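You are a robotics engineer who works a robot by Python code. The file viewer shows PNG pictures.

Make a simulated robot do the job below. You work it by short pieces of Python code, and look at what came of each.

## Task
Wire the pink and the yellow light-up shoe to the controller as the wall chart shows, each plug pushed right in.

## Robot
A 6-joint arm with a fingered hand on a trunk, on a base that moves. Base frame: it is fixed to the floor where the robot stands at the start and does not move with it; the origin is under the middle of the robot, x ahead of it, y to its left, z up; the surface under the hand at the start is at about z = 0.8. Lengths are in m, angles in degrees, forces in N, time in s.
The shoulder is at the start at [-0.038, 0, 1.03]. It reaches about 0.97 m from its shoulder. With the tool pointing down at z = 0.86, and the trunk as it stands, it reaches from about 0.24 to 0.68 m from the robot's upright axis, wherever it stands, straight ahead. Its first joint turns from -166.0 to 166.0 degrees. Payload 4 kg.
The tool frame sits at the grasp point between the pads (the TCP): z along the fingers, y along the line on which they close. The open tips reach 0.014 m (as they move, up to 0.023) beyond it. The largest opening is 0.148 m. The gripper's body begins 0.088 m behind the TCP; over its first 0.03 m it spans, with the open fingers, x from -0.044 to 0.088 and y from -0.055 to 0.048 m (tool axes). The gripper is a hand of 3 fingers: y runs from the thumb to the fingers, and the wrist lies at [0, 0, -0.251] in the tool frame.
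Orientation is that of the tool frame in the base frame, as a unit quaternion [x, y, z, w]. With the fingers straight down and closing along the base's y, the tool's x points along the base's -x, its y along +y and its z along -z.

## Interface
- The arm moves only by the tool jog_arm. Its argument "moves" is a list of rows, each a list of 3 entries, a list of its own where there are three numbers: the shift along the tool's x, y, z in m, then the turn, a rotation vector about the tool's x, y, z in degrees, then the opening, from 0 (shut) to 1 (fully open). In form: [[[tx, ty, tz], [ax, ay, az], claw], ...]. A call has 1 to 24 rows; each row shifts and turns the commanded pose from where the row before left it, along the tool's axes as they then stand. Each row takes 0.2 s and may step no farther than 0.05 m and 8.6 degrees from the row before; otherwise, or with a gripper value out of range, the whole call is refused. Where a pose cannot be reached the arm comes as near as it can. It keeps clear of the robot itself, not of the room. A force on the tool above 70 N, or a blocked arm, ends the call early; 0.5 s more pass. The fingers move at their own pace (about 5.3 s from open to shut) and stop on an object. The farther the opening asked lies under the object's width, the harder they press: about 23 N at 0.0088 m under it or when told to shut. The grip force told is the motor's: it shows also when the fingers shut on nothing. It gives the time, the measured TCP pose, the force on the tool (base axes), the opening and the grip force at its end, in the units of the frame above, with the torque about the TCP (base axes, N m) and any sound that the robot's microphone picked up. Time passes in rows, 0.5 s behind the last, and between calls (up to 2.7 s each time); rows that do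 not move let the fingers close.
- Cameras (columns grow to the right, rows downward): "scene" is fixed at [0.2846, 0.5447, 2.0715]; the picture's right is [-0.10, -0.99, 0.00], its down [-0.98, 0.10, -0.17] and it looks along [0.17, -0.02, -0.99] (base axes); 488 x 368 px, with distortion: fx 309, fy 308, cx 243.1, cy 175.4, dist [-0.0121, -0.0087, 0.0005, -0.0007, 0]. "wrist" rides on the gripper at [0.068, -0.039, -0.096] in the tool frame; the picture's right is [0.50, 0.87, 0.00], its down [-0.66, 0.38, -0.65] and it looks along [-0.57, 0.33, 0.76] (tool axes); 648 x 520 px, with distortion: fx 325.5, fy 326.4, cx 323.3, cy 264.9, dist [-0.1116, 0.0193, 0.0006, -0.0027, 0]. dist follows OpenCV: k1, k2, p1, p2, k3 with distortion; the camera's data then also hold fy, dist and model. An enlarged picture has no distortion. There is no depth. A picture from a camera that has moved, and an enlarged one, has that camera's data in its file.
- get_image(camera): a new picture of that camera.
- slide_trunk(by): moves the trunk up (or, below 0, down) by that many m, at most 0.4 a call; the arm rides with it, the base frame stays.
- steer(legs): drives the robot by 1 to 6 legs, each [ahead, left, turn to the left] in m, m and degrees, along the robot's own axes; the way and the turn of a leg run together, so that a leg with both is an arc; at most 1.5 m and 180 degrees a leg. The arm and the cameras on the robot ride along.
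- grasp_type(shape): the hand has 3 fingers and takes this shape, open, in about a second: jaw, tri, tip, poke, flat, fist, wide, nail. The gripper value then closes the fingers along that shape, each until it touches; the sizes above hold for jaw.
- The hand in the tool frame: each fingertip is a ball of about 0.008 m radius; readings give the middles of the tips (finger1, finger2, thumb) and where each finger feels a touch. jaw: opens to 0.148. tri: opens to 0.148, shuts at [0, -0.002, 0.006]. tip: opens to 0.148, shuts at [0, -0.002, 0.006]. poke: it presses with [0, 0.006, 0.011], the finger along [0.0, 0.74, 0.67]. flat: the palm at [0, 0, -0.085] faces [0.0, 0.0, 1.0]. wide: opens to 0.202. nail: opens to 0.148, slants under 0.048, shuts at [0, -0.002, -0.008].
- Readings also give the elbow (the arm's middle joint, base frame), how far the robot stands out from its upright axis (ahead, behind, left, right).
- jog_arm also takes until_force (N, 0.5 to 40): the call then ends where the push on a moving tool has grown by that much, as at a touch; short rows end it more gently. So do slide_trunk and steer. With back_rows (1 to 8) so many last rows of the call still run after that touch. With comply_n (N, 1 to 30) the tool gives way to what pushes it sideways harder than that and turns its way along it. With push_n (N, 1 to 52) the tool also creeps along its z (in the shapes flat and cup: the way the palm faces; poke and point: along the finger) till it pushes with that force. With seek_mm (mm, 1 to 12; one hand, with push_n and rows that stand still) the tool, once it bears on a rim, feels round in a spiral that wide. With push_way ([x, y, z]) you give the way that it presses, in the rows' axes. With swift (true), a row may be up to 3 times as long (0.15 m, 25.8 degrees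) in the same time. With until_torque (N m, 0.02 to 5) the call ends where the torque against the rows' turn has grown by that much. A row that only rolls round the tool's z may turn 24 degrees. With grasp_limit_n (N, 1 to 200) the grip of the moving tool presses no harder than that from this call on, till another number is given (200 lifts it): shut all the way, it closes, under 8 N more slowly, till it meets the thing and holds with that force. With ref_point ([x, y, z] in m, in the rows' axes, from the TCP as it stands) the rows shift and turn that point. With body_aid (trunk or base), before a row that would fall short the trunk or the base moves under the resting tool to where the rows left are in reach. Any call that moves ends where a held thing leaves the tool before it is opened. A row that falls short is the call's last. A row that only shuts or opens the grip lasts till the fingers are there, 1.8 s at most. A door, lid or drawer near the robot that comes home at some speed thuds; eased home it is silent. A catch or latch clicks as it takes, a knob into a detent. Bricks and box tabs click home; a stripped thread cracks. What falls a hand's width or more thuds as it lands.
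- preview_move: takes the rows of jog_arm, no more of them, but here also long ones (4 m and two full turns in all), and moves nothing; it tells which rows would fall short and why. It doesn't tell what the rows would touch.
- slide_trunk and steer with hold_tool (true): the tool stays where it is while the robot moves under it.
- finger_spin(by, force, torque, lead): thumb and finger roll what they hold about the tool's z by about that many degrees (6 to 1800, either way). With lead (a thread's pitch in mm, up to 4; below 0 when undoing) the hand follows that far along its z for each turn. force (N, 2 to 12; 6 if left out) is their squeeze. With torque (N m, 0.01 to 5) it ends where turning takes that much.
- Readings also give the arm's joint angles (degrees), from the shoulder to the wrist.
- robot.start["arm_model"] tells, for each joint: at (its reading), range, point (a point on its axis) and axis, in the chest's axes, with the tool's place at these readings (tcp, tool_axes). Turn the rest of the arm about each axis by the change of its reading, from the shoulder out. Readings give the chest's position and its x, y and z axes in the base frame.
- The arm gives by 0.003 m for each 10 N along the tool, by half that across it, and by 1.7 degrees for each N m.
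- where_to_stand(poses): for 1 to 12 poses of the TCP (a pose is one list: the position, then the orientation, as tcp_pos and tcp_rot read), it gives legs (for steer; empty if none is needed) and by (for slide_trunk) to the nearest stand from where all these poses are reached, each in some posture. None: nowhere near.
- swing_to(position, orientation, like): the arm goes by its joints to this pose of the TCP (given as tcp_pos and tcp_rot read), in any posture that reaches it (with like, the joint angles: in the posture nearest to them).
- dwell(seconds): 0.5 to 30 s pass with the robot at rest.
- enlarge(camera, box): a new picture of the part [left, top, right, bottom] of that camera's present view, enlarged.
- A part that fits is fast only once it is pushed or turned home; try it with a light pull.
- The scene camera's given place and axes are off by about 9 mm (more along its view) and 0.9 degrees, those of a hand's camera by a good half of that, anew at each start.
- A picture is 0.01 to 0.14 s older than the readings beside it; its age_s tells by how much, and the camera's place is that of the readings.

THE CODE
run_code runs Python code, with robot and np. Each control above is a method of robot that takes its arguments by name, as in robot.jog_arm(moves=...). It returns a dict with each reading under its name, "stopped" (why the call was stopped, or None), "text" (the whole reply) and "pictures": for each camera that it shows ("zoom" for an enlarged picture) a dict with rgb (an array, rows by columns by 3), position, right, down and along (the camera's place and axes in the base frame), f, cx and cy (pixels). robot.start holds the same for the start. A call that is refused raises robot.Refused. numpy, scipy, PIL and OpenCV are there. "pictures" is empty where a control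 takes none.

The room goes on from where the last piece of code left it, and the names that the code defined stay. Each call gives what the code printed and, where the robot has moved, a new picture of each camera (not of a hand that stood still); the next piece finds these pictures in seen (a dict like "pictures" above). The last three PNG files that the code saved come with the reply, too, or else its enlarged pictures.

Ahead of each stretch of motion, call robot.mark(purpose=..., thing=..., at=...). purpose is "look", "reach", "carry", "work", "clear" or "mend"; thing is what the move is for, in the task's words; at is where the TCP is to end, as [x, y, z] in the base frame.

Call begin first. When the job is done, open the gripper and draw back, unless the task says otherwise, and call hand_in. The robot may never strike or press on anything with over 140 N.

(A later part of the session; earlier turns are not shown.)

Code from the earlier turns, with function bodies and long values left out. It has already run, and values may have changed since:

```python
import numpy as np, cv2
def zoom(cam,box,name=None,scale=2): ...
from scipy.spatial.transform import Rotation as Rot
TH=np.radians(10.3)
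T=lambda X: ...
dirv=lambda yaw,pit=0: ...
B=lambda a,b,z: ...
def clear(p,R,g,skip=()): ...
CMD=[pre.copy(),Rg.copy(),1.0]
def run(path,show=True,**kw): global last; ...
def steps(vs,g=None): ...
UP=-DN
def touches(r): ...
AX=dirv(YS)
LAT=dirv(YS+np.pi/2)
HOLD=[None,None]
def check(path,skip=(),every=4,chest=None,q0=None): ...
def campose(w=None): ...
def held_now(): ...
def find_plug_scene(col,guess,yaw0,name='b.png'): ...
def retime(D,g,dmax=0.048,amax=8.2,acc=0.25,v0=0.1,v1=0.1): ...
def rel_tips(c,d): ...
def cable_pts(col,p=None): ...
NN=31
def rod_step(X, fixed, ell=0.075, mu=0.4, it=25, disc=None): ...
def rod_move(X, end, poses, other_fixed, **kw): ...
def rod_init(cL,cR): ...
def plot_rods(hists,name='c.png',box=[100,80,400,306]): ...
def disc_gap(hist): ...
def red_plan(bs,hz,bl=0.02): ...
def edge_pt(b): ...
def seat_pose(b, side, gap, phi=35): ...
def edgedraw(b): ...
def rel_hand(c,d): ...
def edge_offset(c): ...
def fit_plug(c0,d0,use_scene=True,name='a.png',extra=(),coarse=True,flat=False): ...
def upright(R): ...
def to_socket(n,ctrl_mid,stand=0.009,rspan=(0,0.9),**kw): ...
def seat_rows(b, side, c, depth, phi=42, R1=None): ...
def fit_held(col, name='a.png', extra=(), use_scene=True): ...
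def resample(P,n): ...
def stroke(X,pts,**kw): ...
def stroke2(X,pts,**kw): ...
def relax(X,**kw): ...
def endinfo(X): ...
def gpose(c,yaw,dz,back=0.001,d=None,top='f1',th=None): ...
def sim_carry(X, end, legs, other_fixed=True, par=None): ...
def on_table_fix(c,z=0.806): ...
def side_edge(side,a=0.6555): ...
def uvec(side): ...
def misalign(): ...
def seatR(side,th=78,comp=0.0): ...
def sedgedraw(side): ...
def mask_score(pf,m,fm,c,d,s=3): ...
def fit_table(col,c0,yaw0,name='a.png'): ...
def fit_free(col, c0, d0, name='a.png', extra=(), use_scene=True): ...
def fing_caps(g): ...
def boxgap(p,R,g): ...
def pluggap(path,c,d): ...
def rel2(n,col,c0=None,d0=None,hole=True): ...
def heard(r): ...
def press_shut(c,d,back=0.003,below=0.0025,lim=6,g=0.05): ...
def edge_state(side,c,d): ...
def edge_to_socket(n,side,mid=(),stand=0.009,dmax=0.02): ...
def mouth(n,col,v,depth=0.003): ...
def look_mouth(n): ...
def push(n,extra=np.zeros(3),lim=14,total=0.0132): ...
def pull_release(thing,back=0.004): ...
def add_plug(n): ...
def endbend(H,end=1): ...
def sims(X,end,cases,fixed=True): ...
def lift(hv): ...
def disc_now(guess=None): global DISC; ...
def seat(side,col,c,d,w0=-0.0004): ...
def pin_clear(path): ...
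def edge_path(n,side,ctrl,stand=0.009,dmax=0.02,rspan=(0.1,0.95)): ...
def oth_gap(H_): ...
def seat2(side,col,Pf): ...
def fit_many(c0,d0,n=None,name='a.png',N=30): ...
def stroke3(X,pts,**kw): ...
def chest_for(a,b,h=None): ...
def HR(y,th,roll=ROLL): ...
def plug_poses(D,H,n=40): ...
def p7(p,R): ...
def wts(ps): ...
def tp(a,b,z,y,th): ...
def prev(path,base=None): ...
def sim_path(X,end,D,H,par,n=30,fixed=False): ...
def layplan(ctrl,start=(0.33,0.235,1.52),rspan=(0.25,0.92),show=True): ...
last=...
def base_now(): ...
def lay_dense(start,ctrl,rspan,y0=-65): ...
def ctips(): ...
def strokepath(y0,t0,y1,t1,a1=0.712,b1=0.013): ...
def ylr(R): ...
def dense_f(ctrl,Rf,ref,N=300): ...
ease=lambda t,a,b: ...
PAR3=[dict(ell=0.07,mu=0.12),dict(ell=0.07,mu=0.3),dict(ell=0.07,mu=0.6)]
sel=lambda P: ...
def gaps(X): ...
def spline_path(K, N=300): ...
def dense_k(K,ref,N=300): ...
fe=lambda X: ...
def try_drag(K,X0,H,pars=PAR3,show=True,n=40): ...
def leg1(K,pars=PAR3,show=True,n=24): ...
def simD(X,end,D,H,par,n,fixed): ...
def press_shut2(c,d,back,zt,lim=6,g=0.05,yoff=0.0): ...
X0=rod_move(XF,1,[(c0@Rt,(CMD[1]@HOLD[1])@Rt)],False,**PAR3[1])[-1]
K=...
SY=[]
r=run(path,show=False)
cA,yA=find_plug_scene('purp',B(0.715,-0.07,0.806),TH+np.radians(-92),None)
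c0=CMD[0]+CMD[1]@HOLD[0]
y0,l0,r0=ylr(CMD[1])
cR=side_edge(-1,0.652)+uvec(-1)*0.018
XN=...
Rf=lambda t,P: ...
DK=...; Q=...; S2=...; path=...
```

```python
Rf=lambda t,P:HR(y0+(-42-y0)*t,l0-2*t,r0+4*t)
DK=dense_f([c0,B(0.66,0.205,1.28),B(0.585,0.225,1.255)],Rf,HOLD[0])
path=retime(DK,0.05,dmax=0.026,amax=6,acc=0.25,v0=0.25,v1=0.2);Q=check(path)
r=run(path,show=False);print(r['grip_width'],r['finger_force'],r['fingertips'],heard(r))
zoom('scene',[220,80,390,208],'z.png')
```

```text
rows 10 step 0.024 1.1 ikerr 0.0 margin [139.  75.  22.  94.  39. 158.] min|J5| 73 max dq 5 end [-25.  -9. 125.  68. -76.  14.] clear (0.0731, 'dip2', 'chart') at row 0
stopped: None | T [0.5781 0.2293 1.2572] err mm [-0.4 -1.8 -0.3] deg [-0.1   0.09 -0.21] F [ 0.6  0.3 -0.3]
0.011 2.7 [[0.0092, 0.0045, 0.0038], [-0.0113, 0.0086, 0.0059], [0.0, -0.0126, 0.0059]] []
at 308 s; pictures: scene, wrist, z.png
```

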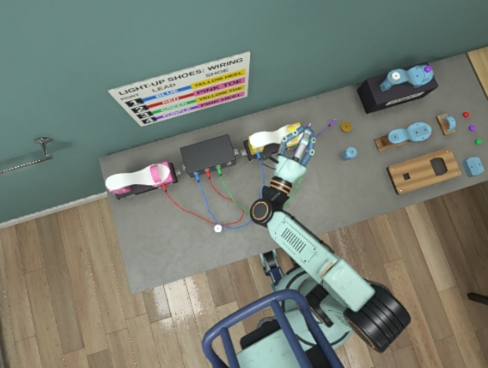

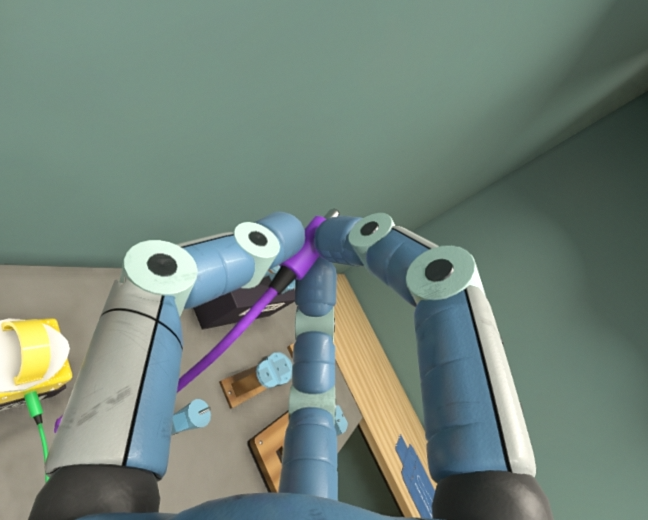

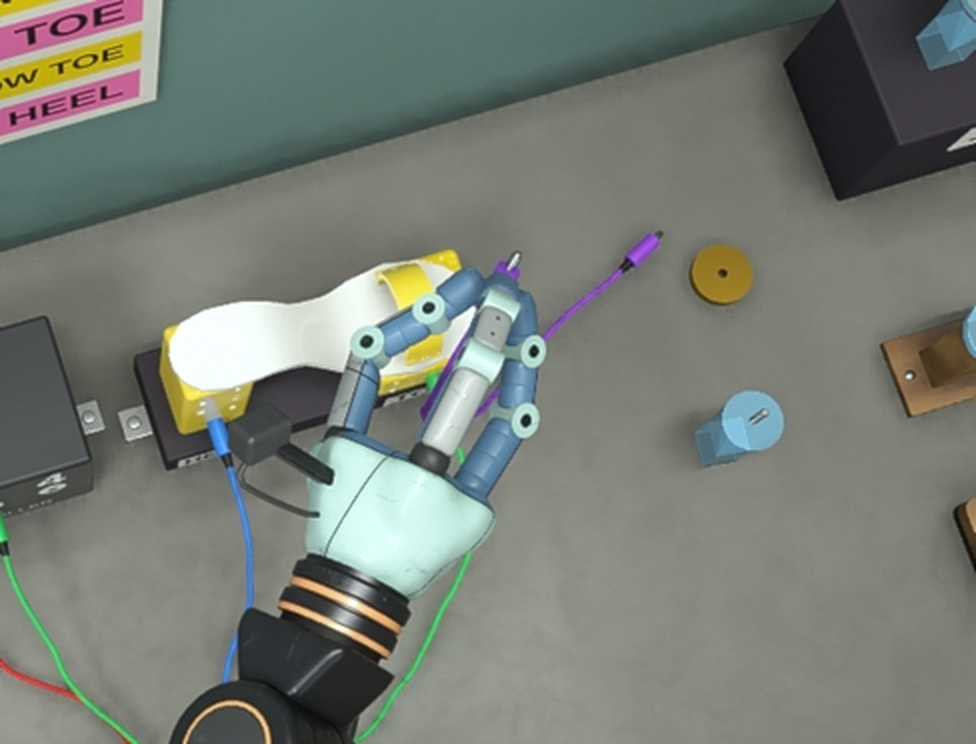

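```python
c0=CMD[0]+CMD[1]@HOLD[0];y0,l0,r0=ylr(CMD[1])
Rf=lambda t,P:HR(y0*(1-ease(t,0.05,0.97)),l0+(68-l0)*ease(t,0.05,0.85),r0+(47-r0)*ease(t,0.15,0.95))
DK=dense_f([c0,B(0.555,0.30,1.16),cR+uvec(-1)*0.012+UP*0.05-AX*0.05,cR],Rf,HOLD[0])
path=retime(DK,0.05,dmax=0.028,amax=6,acc=0.22,v0=0.25,v1=0.1);Q=check(path);print(Q[:,2].round(0));print([clear(*x)[0] for x in path][-8:],pin_clear(path)[-8:]);pv=prev(path);print(pv)
assert pv.startswith('every') and Q[:,2].max()<145.5
r=run(path,show=False);print(r['grip_width'],r['finger_force'],r['fingertips'],heard(r))
c,d=fit_free('purp',*held_now(),extra=sedgedraw(-1));edge_state(-1,c,d)
zoom('scene',[190,90,370,225],'z.png')
```

```text
rows 20 step 0.026 5.7 ikerr 0.0 margin [132.  75.   4.  95.  35.  63.] min|J5| 54 max dq 11 end [-10.  24. 135.  -7. -64. 109.] clear (0.0107, 'tip1', 'ctrl') at row 19
[125. 125. 126. 128. 129. 132. 134. 136. 138. 139. 141. 142. 143. 143. 143. 142. 140. 138. 136. 135. 135.]
[0.0826, 0.0627, 0.045, 0.0361, 0.0266, 0.0163, 0.0117, 0.0107] [86, 66, 47, 37, 34, 22, 16, 14]
every row is in reach
fingertips at the last pose, as now bent (base frame): [[0.57, 0.502, 0.928], [0.565, 0.504, 0.907], [0.563, 0.519, 0.924]]
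stopped: None | T [0.6432 0.3972 0.922 ] err mm [-2.  -1.4 -0.5] deg [-0.28 -0.04 -0.01] F [-0.2  0.7 -0.2]
0.011 2.7 [[0.0092, 0.0045, 0.0038], [-0.0129, 0.0079, 0.0065], [0.0, -0.0119, 0.0048]] []
wrist: c [0.6515 0.4013 0.9168] yaw -11.8 pitch 13.6 tip [0.6733 0.3967 0.9222] inl 141
both : c [0.6516 0.4013 0.9166] yaw -11.9 pitch 13.9 tip [0.6734 0.3967 0.9221] inl 136 scene shift [0.0003 0.0008]
tips [array([ 4.4,  1.7, 13.4]), array([ -5.3, -12.4,  -1.2]), array([-4.9, 11.2,  0.1])] touch [None, array([-4.6, -5.4, -0.8]), array([-4.2,  5. , -0.3])] tcp [-5.1  1.2  8.1] lean 49.9
pinch a 0.6468 u 16.5 w 2.1 | tilt u 18.3 w -1.5 | tips (u,w) [(np.float64(32.3), np.float64(1.0)), (np.float64(14.7), np.float64(14.4)), (np.float64(17.3), np.float64(-9.1))]
at 313 s; pictures: scene, wrist, a.png, z.png
```

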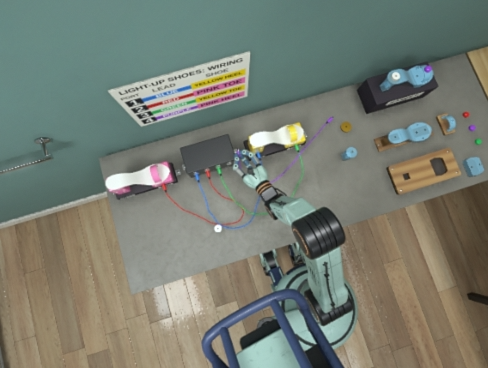

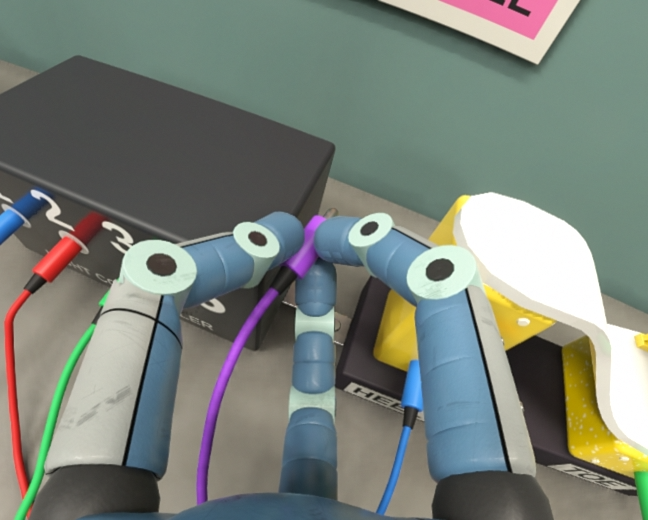

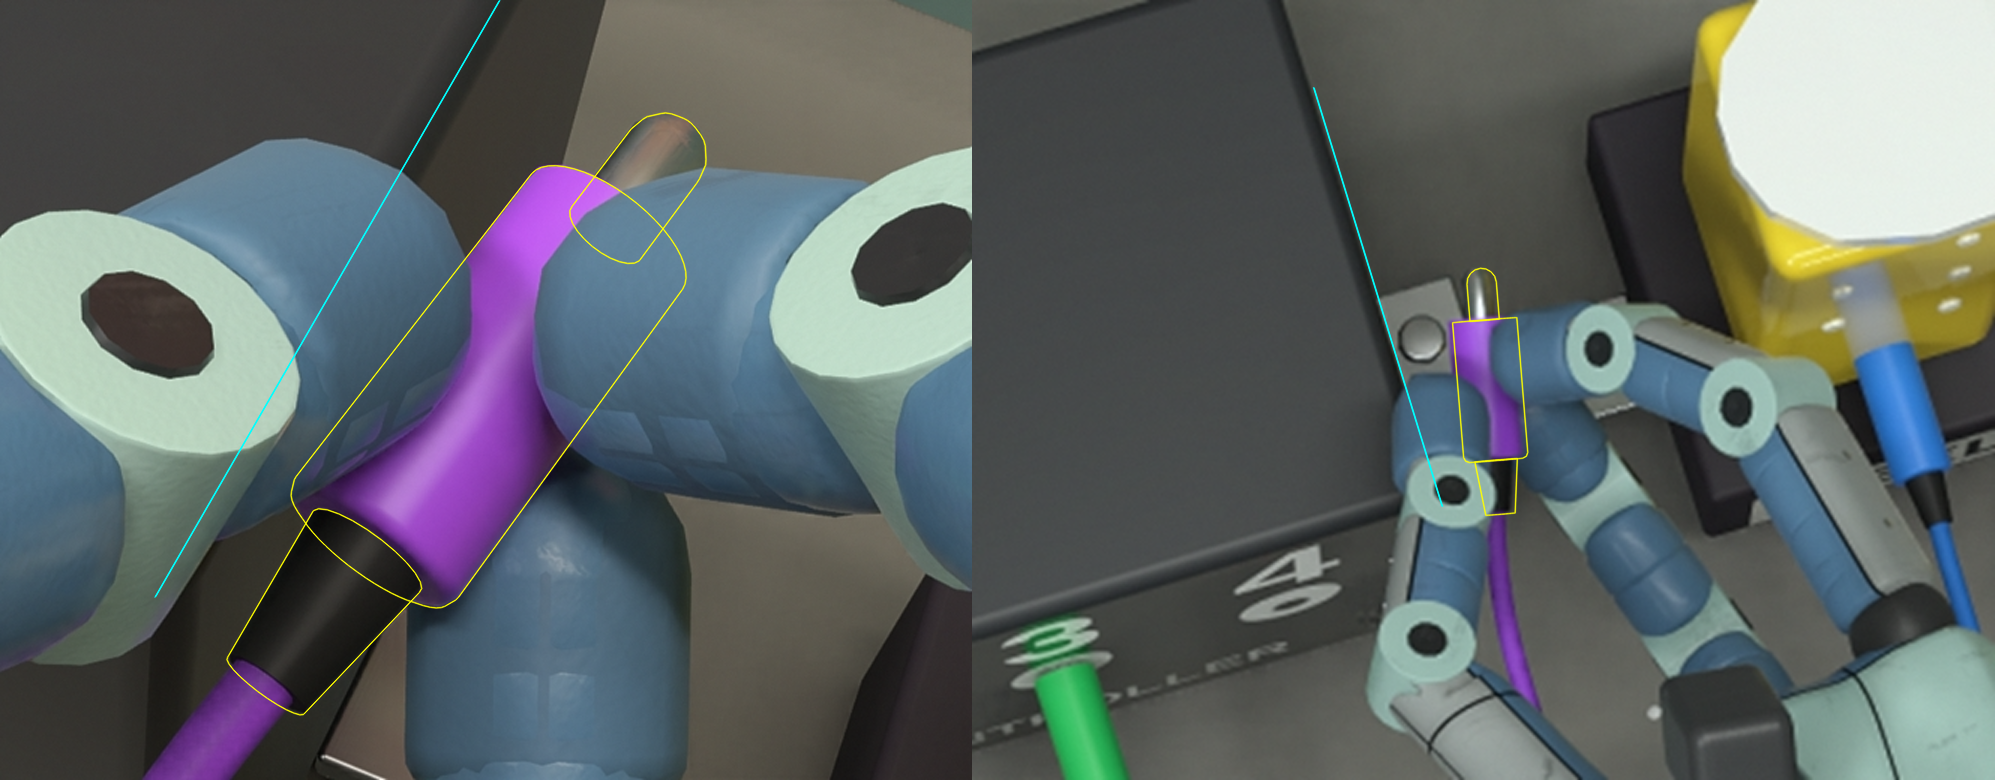

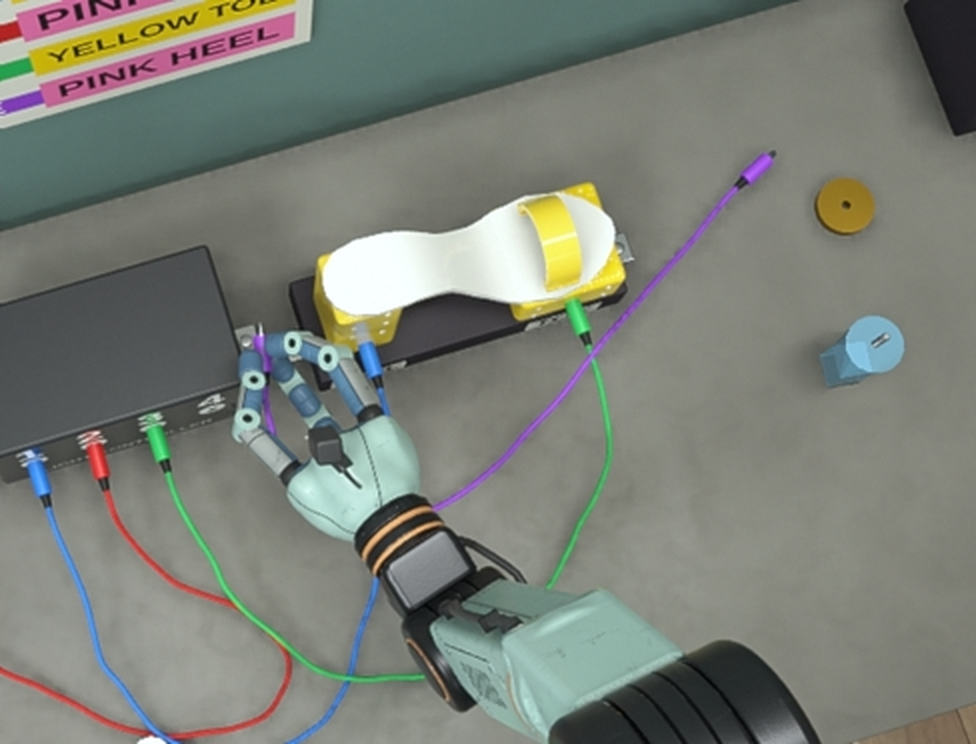

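```python
def seat3(side,col,c,d,w0=-0.0004,ap=0.6485):
    u=uvec(side);wv=(side*LAT-UP)/np.sqrt(2);q,m=edge_state(side,c,d)
    v=side_edge(side,ap)+u*0.0052+wv*w0-q;vu=u*(v@u);vh=v-vu
    pc,Rc=campose();ref=Rc.T@(m-pc);P0=CMD[0]+CMD[1]@ref;Ra=CMD[1].copy();rv=Rot.from_matrix(Ra.T@seatR(side,76,0)).as_rotvec()
    mk=lambda P,f:(lambda R:(P-R@ref,R,CMD[2]))(Ra@Rot.from_rotvec(rv*f).as_matrix())
    r=run([mk(P0+vh*a+vu*b,f) for a,b,f in zip(np.cumsum([.35,.4,.2,.05,0]),np.cumsum([.14,.26,.27,.21,.12]),(.1,.3,.5,.68,.8))],show=False)
    x=0.0052+(m-q)@u+0.0003;P1=P0+v
    r=run([mk(P1-u*x*b,f) for b,f in zip(np.cumsum([.04,.12,.2,.22,.2,.14,.08,0]),(.85,.92,.97,1,1,1,1,1))],show=False,grasp_limit_n=1.5);print(r['grip_width'],r['finger_force'],r['fingertips'],T(CMD[0]))
    c,d=fit_free(col,side_edge(side,ap-(q-c)@d+0.0005)+u*0.005,AX,extra=sedgedraw(side));edge_state(side,c,d);return c,d
c,d=seat3(-1,'purp',c,d,w0=-0.0005)
```

```text
pinch a 0.6468 u 16.5 w 2.1 | tilt u 18.3 w -1.5 | tips (u,w) [(np.float64(32.3), np.float64(1.0)), (np.float64(14.7), np.float64(14.4)), (np.float64(17.3), np.float64(-9.1))]
stopped: None | T [0.6441 0.4072 0.9162] err mm [-2.  -1.5  0.1] deg [ 0.08 -0.26 -0.06] F [ 1.2 -1.9  2.4]
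stopped: None | T [0.6435 0.4108 0.9127] err mm [-2.4 -1.5  0.2] deg [-0.16 -0.08  0.18] F [-0.  -1.2  0.7]
0.0106 1.5 [[0.0114, 0.0065, 0.0048], [-0.0109, 0.0077, 0.006], [-0.0001, -0.0131, 0.0064]] [0.6459 0.4122 0.9125]
wrist: c [0.6541 0.4128 0.9109] yaw 2.7 pitch 1.2 tip [0.677  0.4139 0.9114] inl 135
both : c [0.6542 0.4128 0.9108] yaw 2.7 pitch 1.3 tip [0.6771 0.4139 0.9113] inl 132 scene shift [ 0.0003 -0.    ]
tips [array([-2.1,  0.4, 14. ]), array([ -5.7, -11.9,  -4.4]), array([-4.5, 11.5, -5.7])] touch [array([-2. ,  0.6,  6.4]), array([-5. , -6.3, -4.5]), array([-5.6,  5.6, -2. ])] tcp [-9.7  0.5  2.3] lean 76.7
pinch a 0.6491 u 6.0 w -1.8 | tilt u -0.9 w -2.7 | tips (u,w) [(np.float64(19.9), np.float64(-1.7)), (np.float64(1.1), np.float64(9.9)), (np.float64(0.7), np.float64(-13.6))]
at 316 s; pictures: scene, wrist, a.png
```

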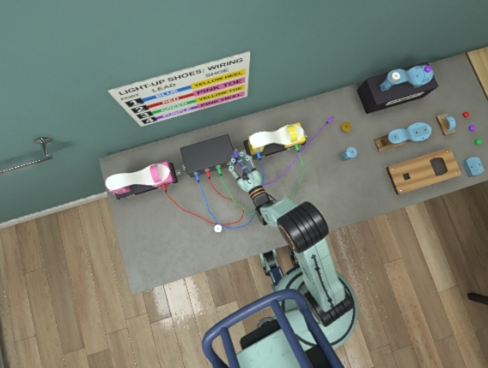

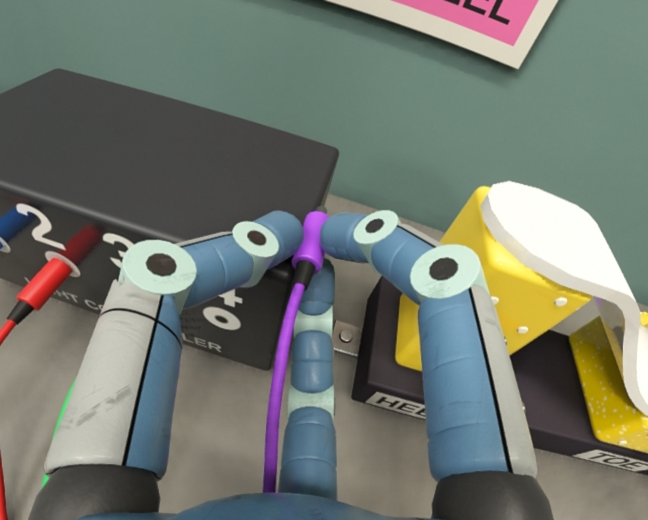

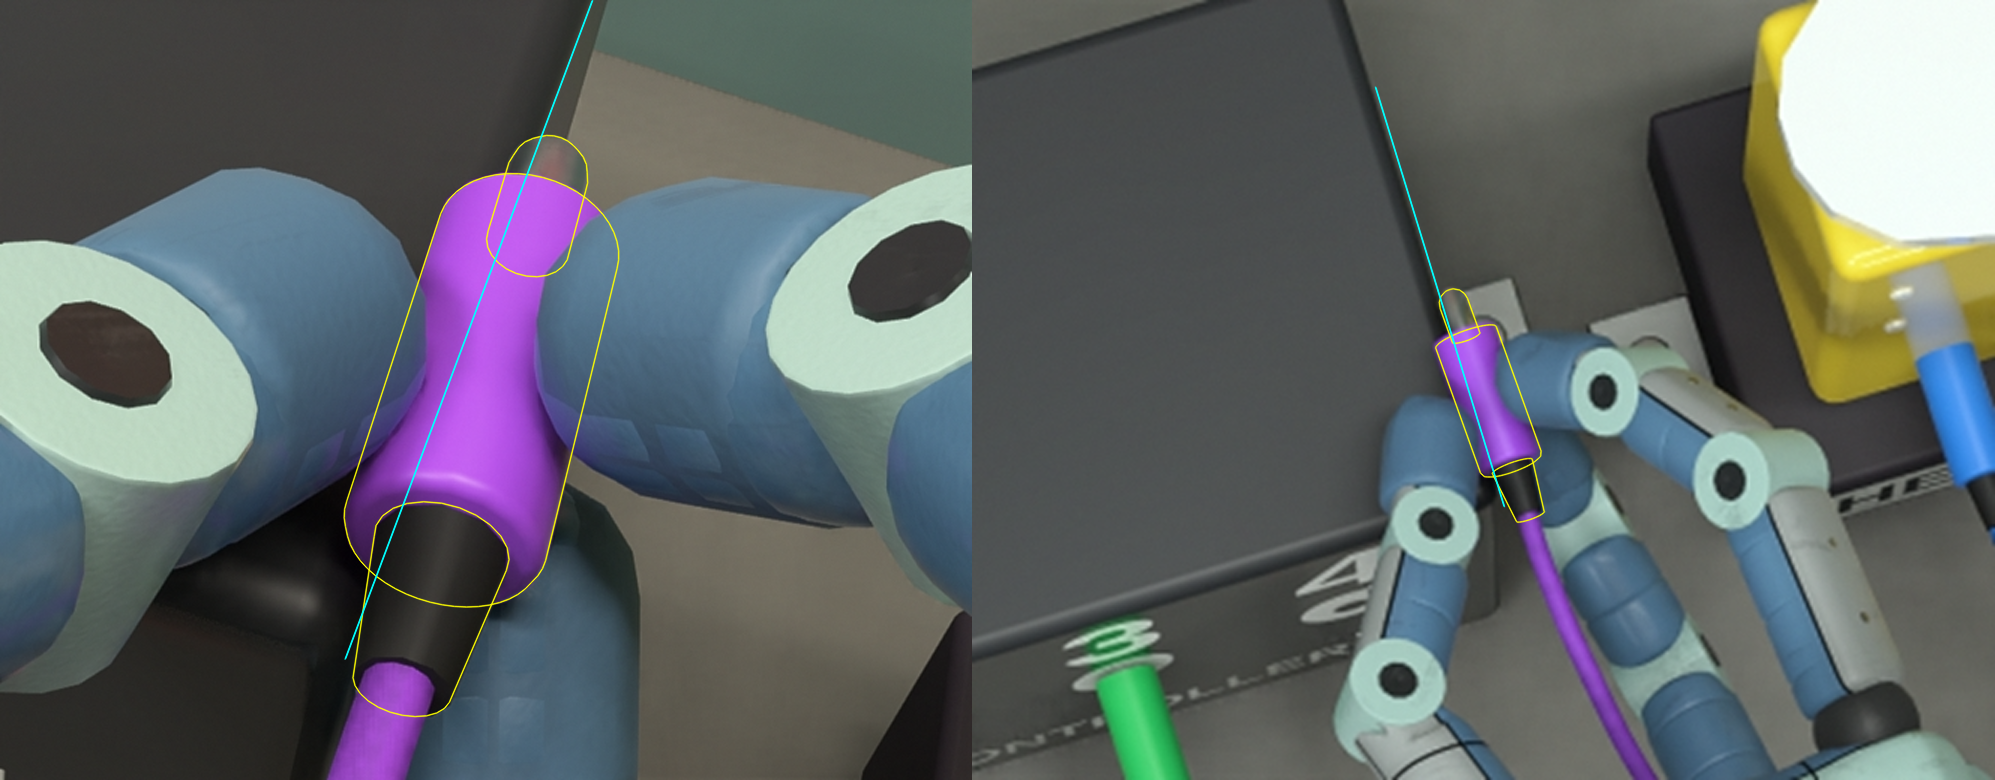

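```python
path=edge_path('p4',-1,[(0.60,0.405,0.935),(0.582,0.44,0.895)])
Q=check(path);print(Q[:,2].round(0));print([clear(*x) for x in path][3:]);print(prev(path))
```

```text
rows 12 step 0.015 6.1 ikerr 0.0 margin [132.  80.   6. 129.  34.  67.] min|J5| 74 max dq 7 end [-32.  38. 134.  35. -81.  55.] clear (0.0046, 'tip1', 'ctrl') at row 0
pin [0, 0, 3, 9, 14, 13, 12, 8, 10, 14, 15, 14, 11, 8, 7]
rows 15 step 0.015 6.1 ikerr 0.0 margin [132.  80.   6. 129.  34.  67.] min|J5| 74 max dq 7 end [-32.  38. 134.  35. -81.  55.] clear (-0.0042, 'tip1', 'ctrl') at row 0
[134. 134. 134. 134. 135. 138. 140. 141. 141. 141. 140. 139. 137. 135. 134. 134.]
[(0.0046, 'tip1', 'ctrl'), (0.0099, 'tip1', 'ctrl'), (0.0138, 'tip1', 'ctrl'), (0.0196, 'tip1', 'ctrl'), (0.0258, 'tip1', 'ctrl'), (0.0299, 'tip0', 'ctrl'), (0.0325, 'tip0', 'ctrl'), (0.0258, 'dip2', 'in_p3'), (0.0162, 'dip2', 'in_p3'), (0.0114, 'dip2', 'in_p3'), (0.0087, 'dip2', 'in_p3'), (0.0079, 'dip2', 'in_p3')]
every row is in reach
fingertips at the last pose, as now bent (base frame): [[0.511, 0.546, 0.868], [0.509, 0.533, 0.85], [0.506, 0.556, 0.849]]
at 316 s; pictures: scene, wrist
```

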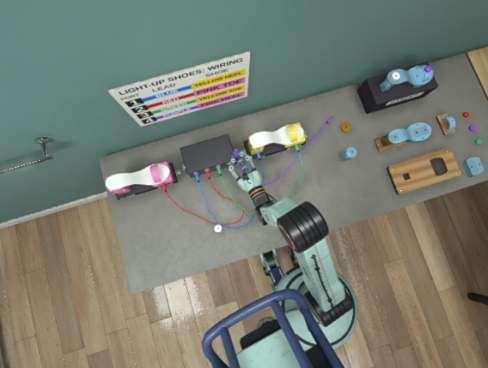

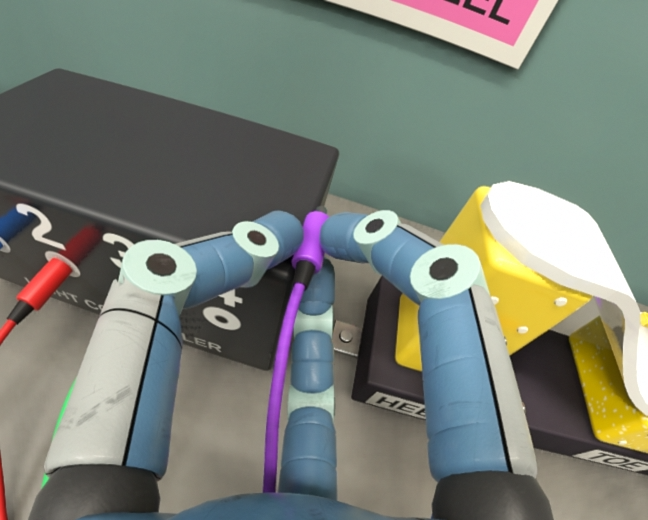

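```python
r=run(path,show=False,grasp_limit_n=7);print(r['grip_width'],r['finger_force'],r['fingertips'],heard(r))
v,c,d=rel2('p4','purp')
```

```text
stopped: None | T [0.5915 0.4451 0.8579] err mm [-2.8 -1.6  0.3] deg [ 0.33  0.28 -0.11] F [-0.2 -0.9 -0.3]
0.0106 4.9 [[0.0101, 0.0049, 0.0048], [-0.0099, 0.0069, 0.0057], [0.0002, -0.0116, 0.0066]] []
wrist: c [0.6032 0.4436 0.8539] yaw -0.2 pitch 0.5 tip [0.6262 0.4436 0.8541] inl 108
tips [array([-2.7,  1.6, 12.6]), array([ -6.1, -10.1,  -3.4]), array([-4.5, 10.9, -4.3])] touch [array([-2.7,  1.7,  7. ]), array([-6.2, -5. , -1.4]), array([-5.7,  5.7, -2.6])] tcp [-10.    1.    2.8] lean 76.2
whole [-0.2 -0.5  0.1] socket-tip mm [9.6 2.2 0.8] yaw -0.4 pitch 0.5
at 320 s; pictures: scene, wrist, a.png
```

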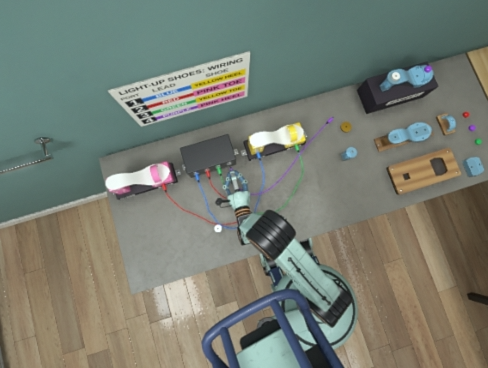

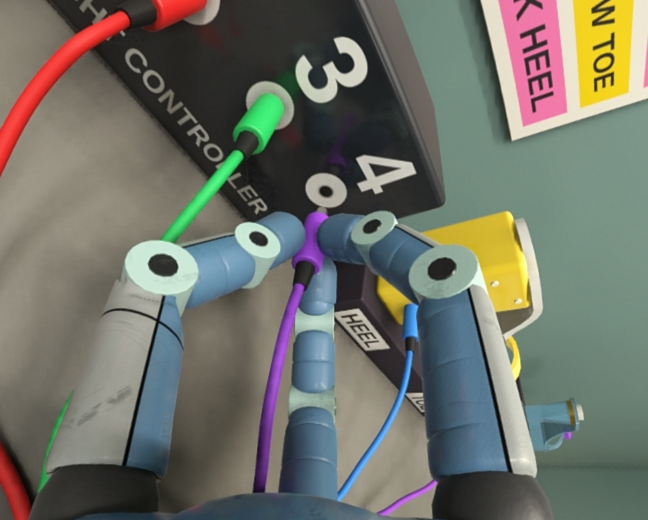

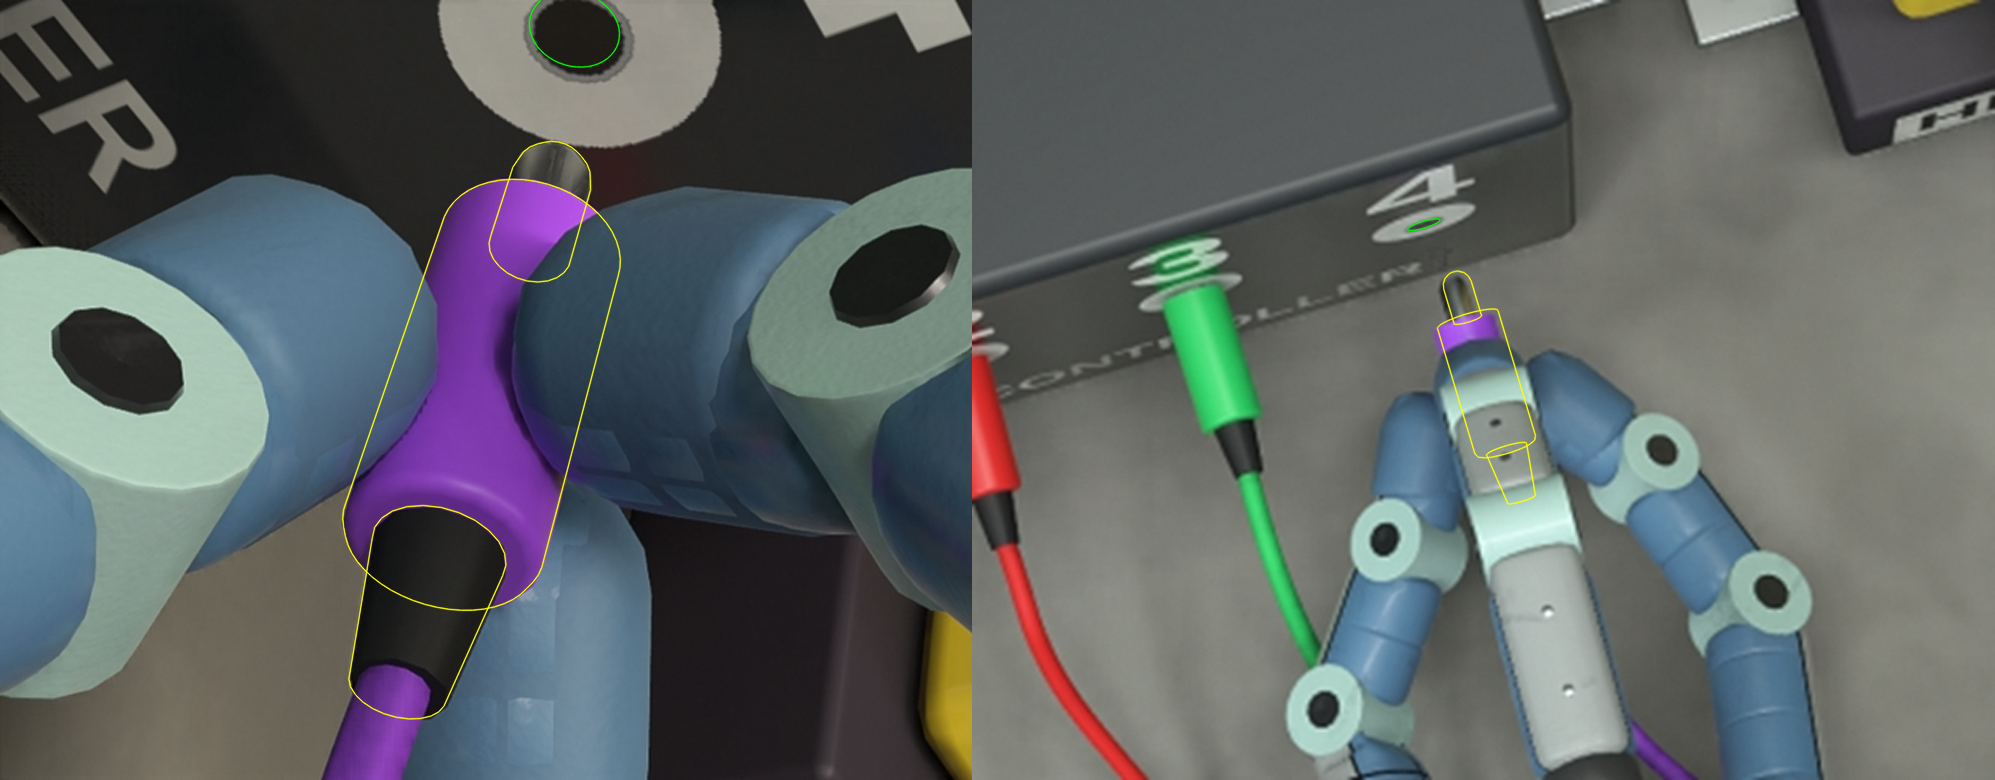

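```python
mouth('port 4','purple',v-LAT*0.0001);print(heard(last));look_mouth('p4')
```

```text
stopped: None | T [0.6036 0.4468 0.8583] err mm [-3.3 -2.  -0.4] deg [0.05 0.01 0.29] F [-0.9 -0.  -0.8]
0.0106 5.1 [[0.0101, 0.0049, 0.0048], [-0.0099, 0.0069, 0.0057], [0.0002, -0.0116, 0.0066]]
[]
at 322 s; pictures: scene, wrist, a.png
```

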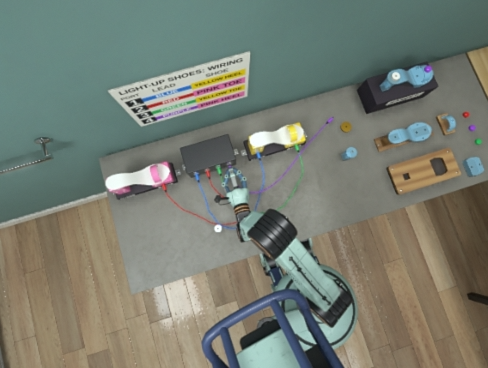

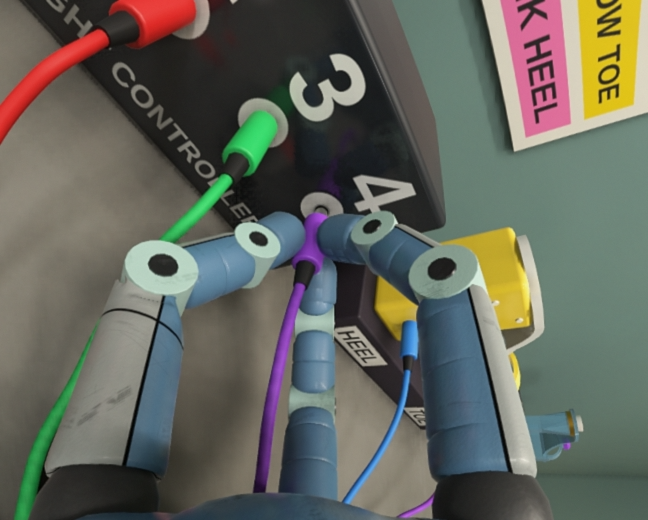

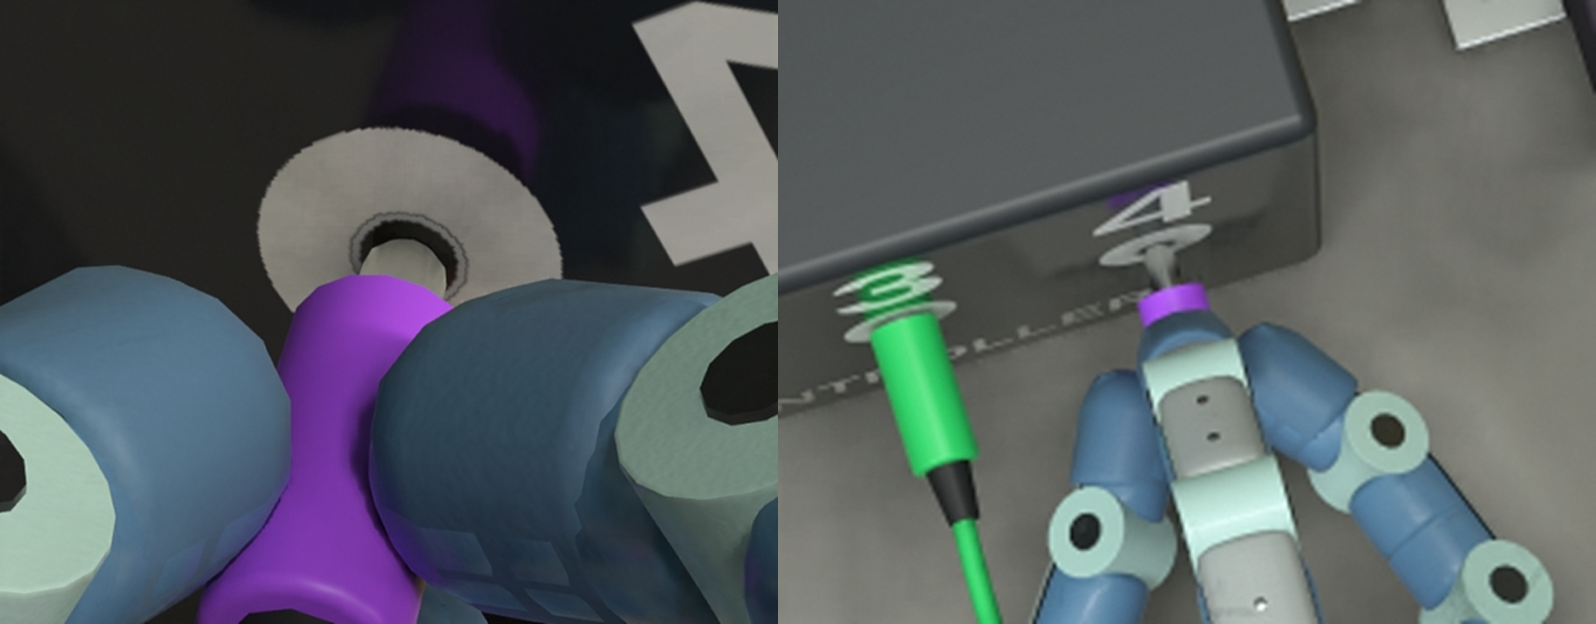

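```python
push('p4',total=0.013)
```

```text
stopped: None | T [0.612  0.4468 0.8589] err mm [-7.9 -2.   0.2] deg [-0.14  0.07  0.29] F [-11.8  -0.8  -1.4]
0.011 14.4 [[0.0083, 0.0038, 0.0043], [-0.0097, 0.0068, 0.0047], [-0.0001, -0.0109, 0.0053]] [] [array([0.6176, 0.4473, 0.8623]), array([0.616 , 0.441 , 0.8546]), array([0.6154, 0.4524, 0.8534])]
at 324 s; pictures: scene, wrist, a.png
```

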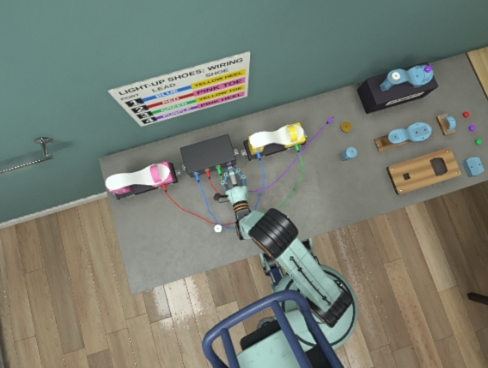

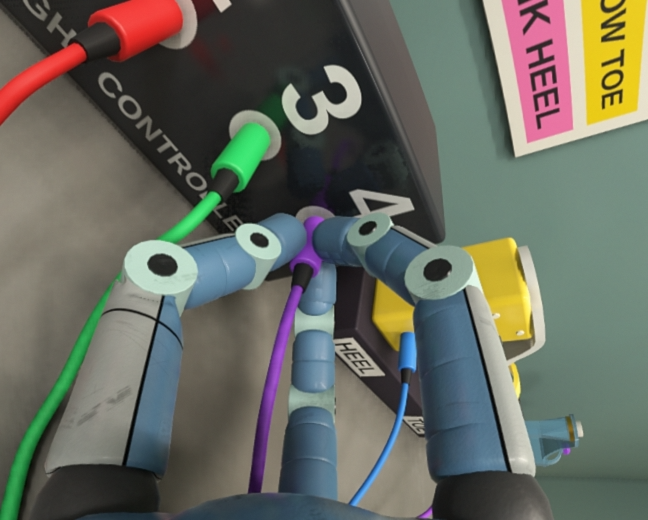

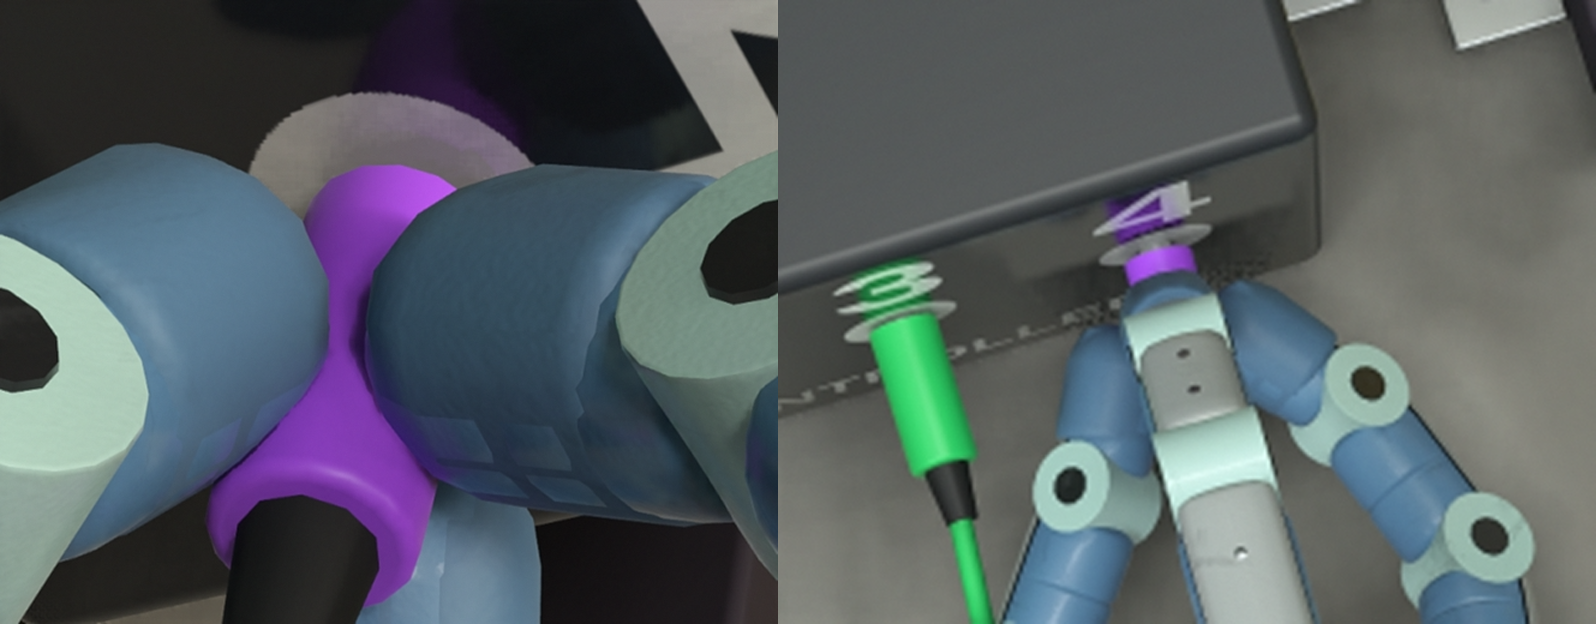

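```python
r=run(steps([AX*x for x in (0.0006,0.0009,0.0007,0.0003)]),show=False,grasp_limit_n=16);print(r['grip_width'],r['finger_force'],r['fingertips'],heard(r),touches(r));look_mouth('p4')
```

```text
stopped: None | T [0.6159 0.4472 0.8576] err mm [-6.6 -1.6 -1.1] deg [-0.22  0.02  0.41] F [-11.9  -1.2  -1.2]
0.0112 16.0 [[0.0083, 0.0038, 0.0043], [-0.009, 0.007, 0.0052], [-0.0001, -0.0109, 0.0053]] ['heard: snap'] [array([0.6215, 0.4477, 0.8607]), array([0.6202, 0.4408, 0.8524]), array([0.6196, 0.4532, 0.8521])]
at 325 s; pictures: scene, wrist, a.png
```

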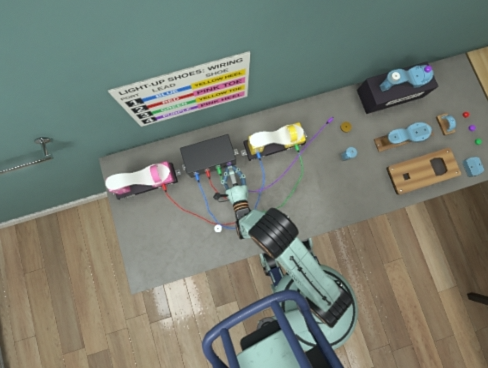

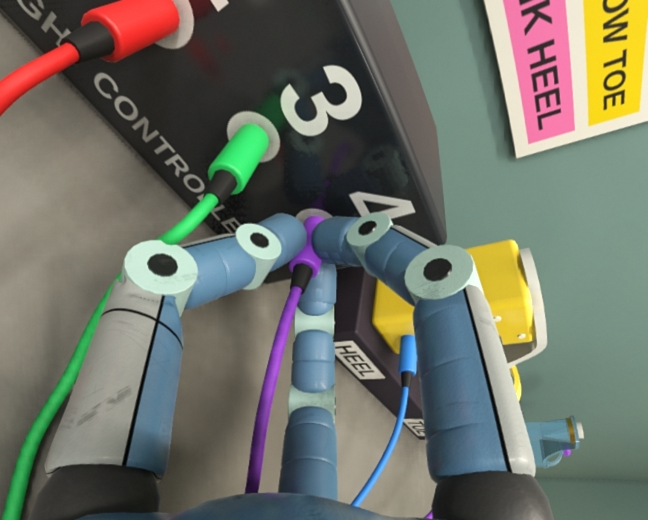

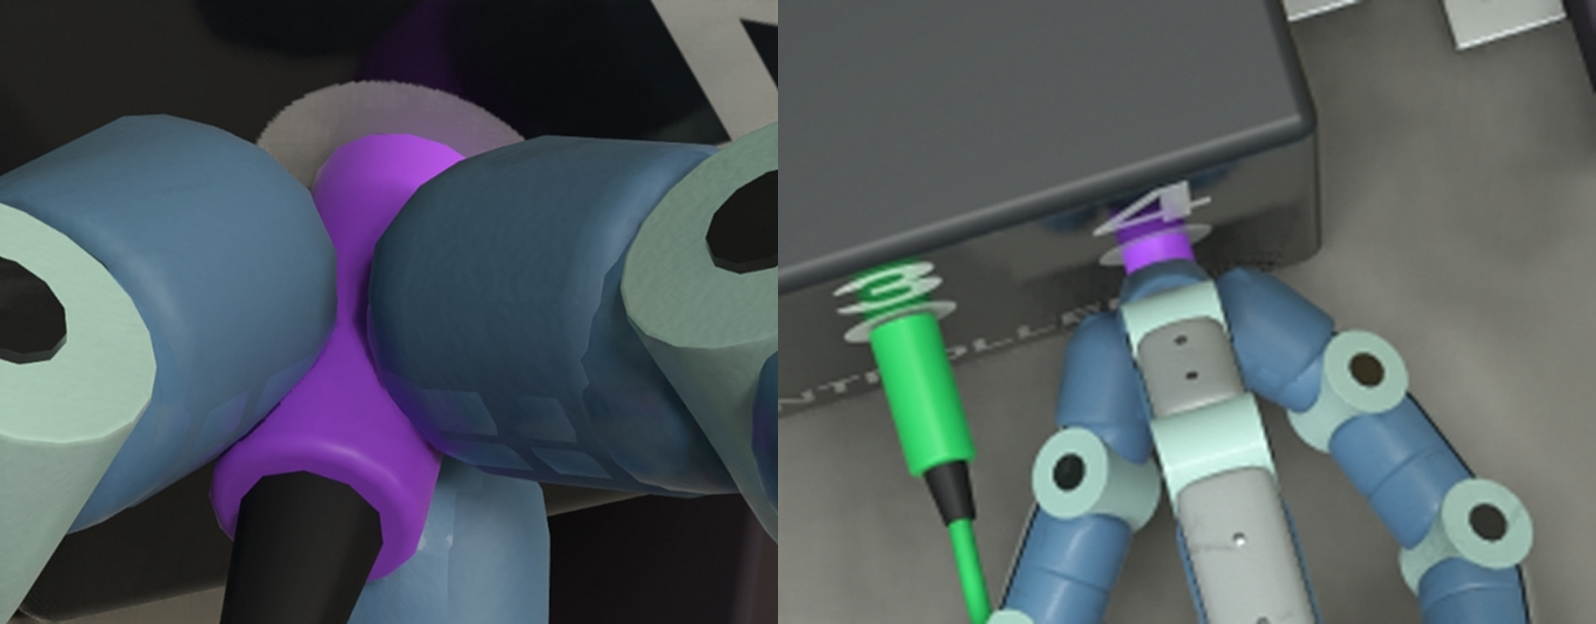

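```python
if pull_release('purple plug in port 4',0.003): add_plug('p4')
look_mouth('p4')
cA,yA=find_plug_scene('purp',B(0.70,-0.035,0.806),TH+np.radians(-62),'b.png')
zoom('scene',[170,90,370,240],'z.png')
```

```text
stopped: None | T [0.6151 0.4472 0.859 ] err mm [ 0.  -1.5  0.3] deg [-0.04 -0.02  0.22] F [ 1.5 -1.5 -0.4]
pull 0.8 []
NOT released
purp [ 0.7087 -0.0305  0.8063] -63.8 0.0252 0.0059 0.37
at 326 s; pictures: scene, wrist, a.png, b.png, z.png
```

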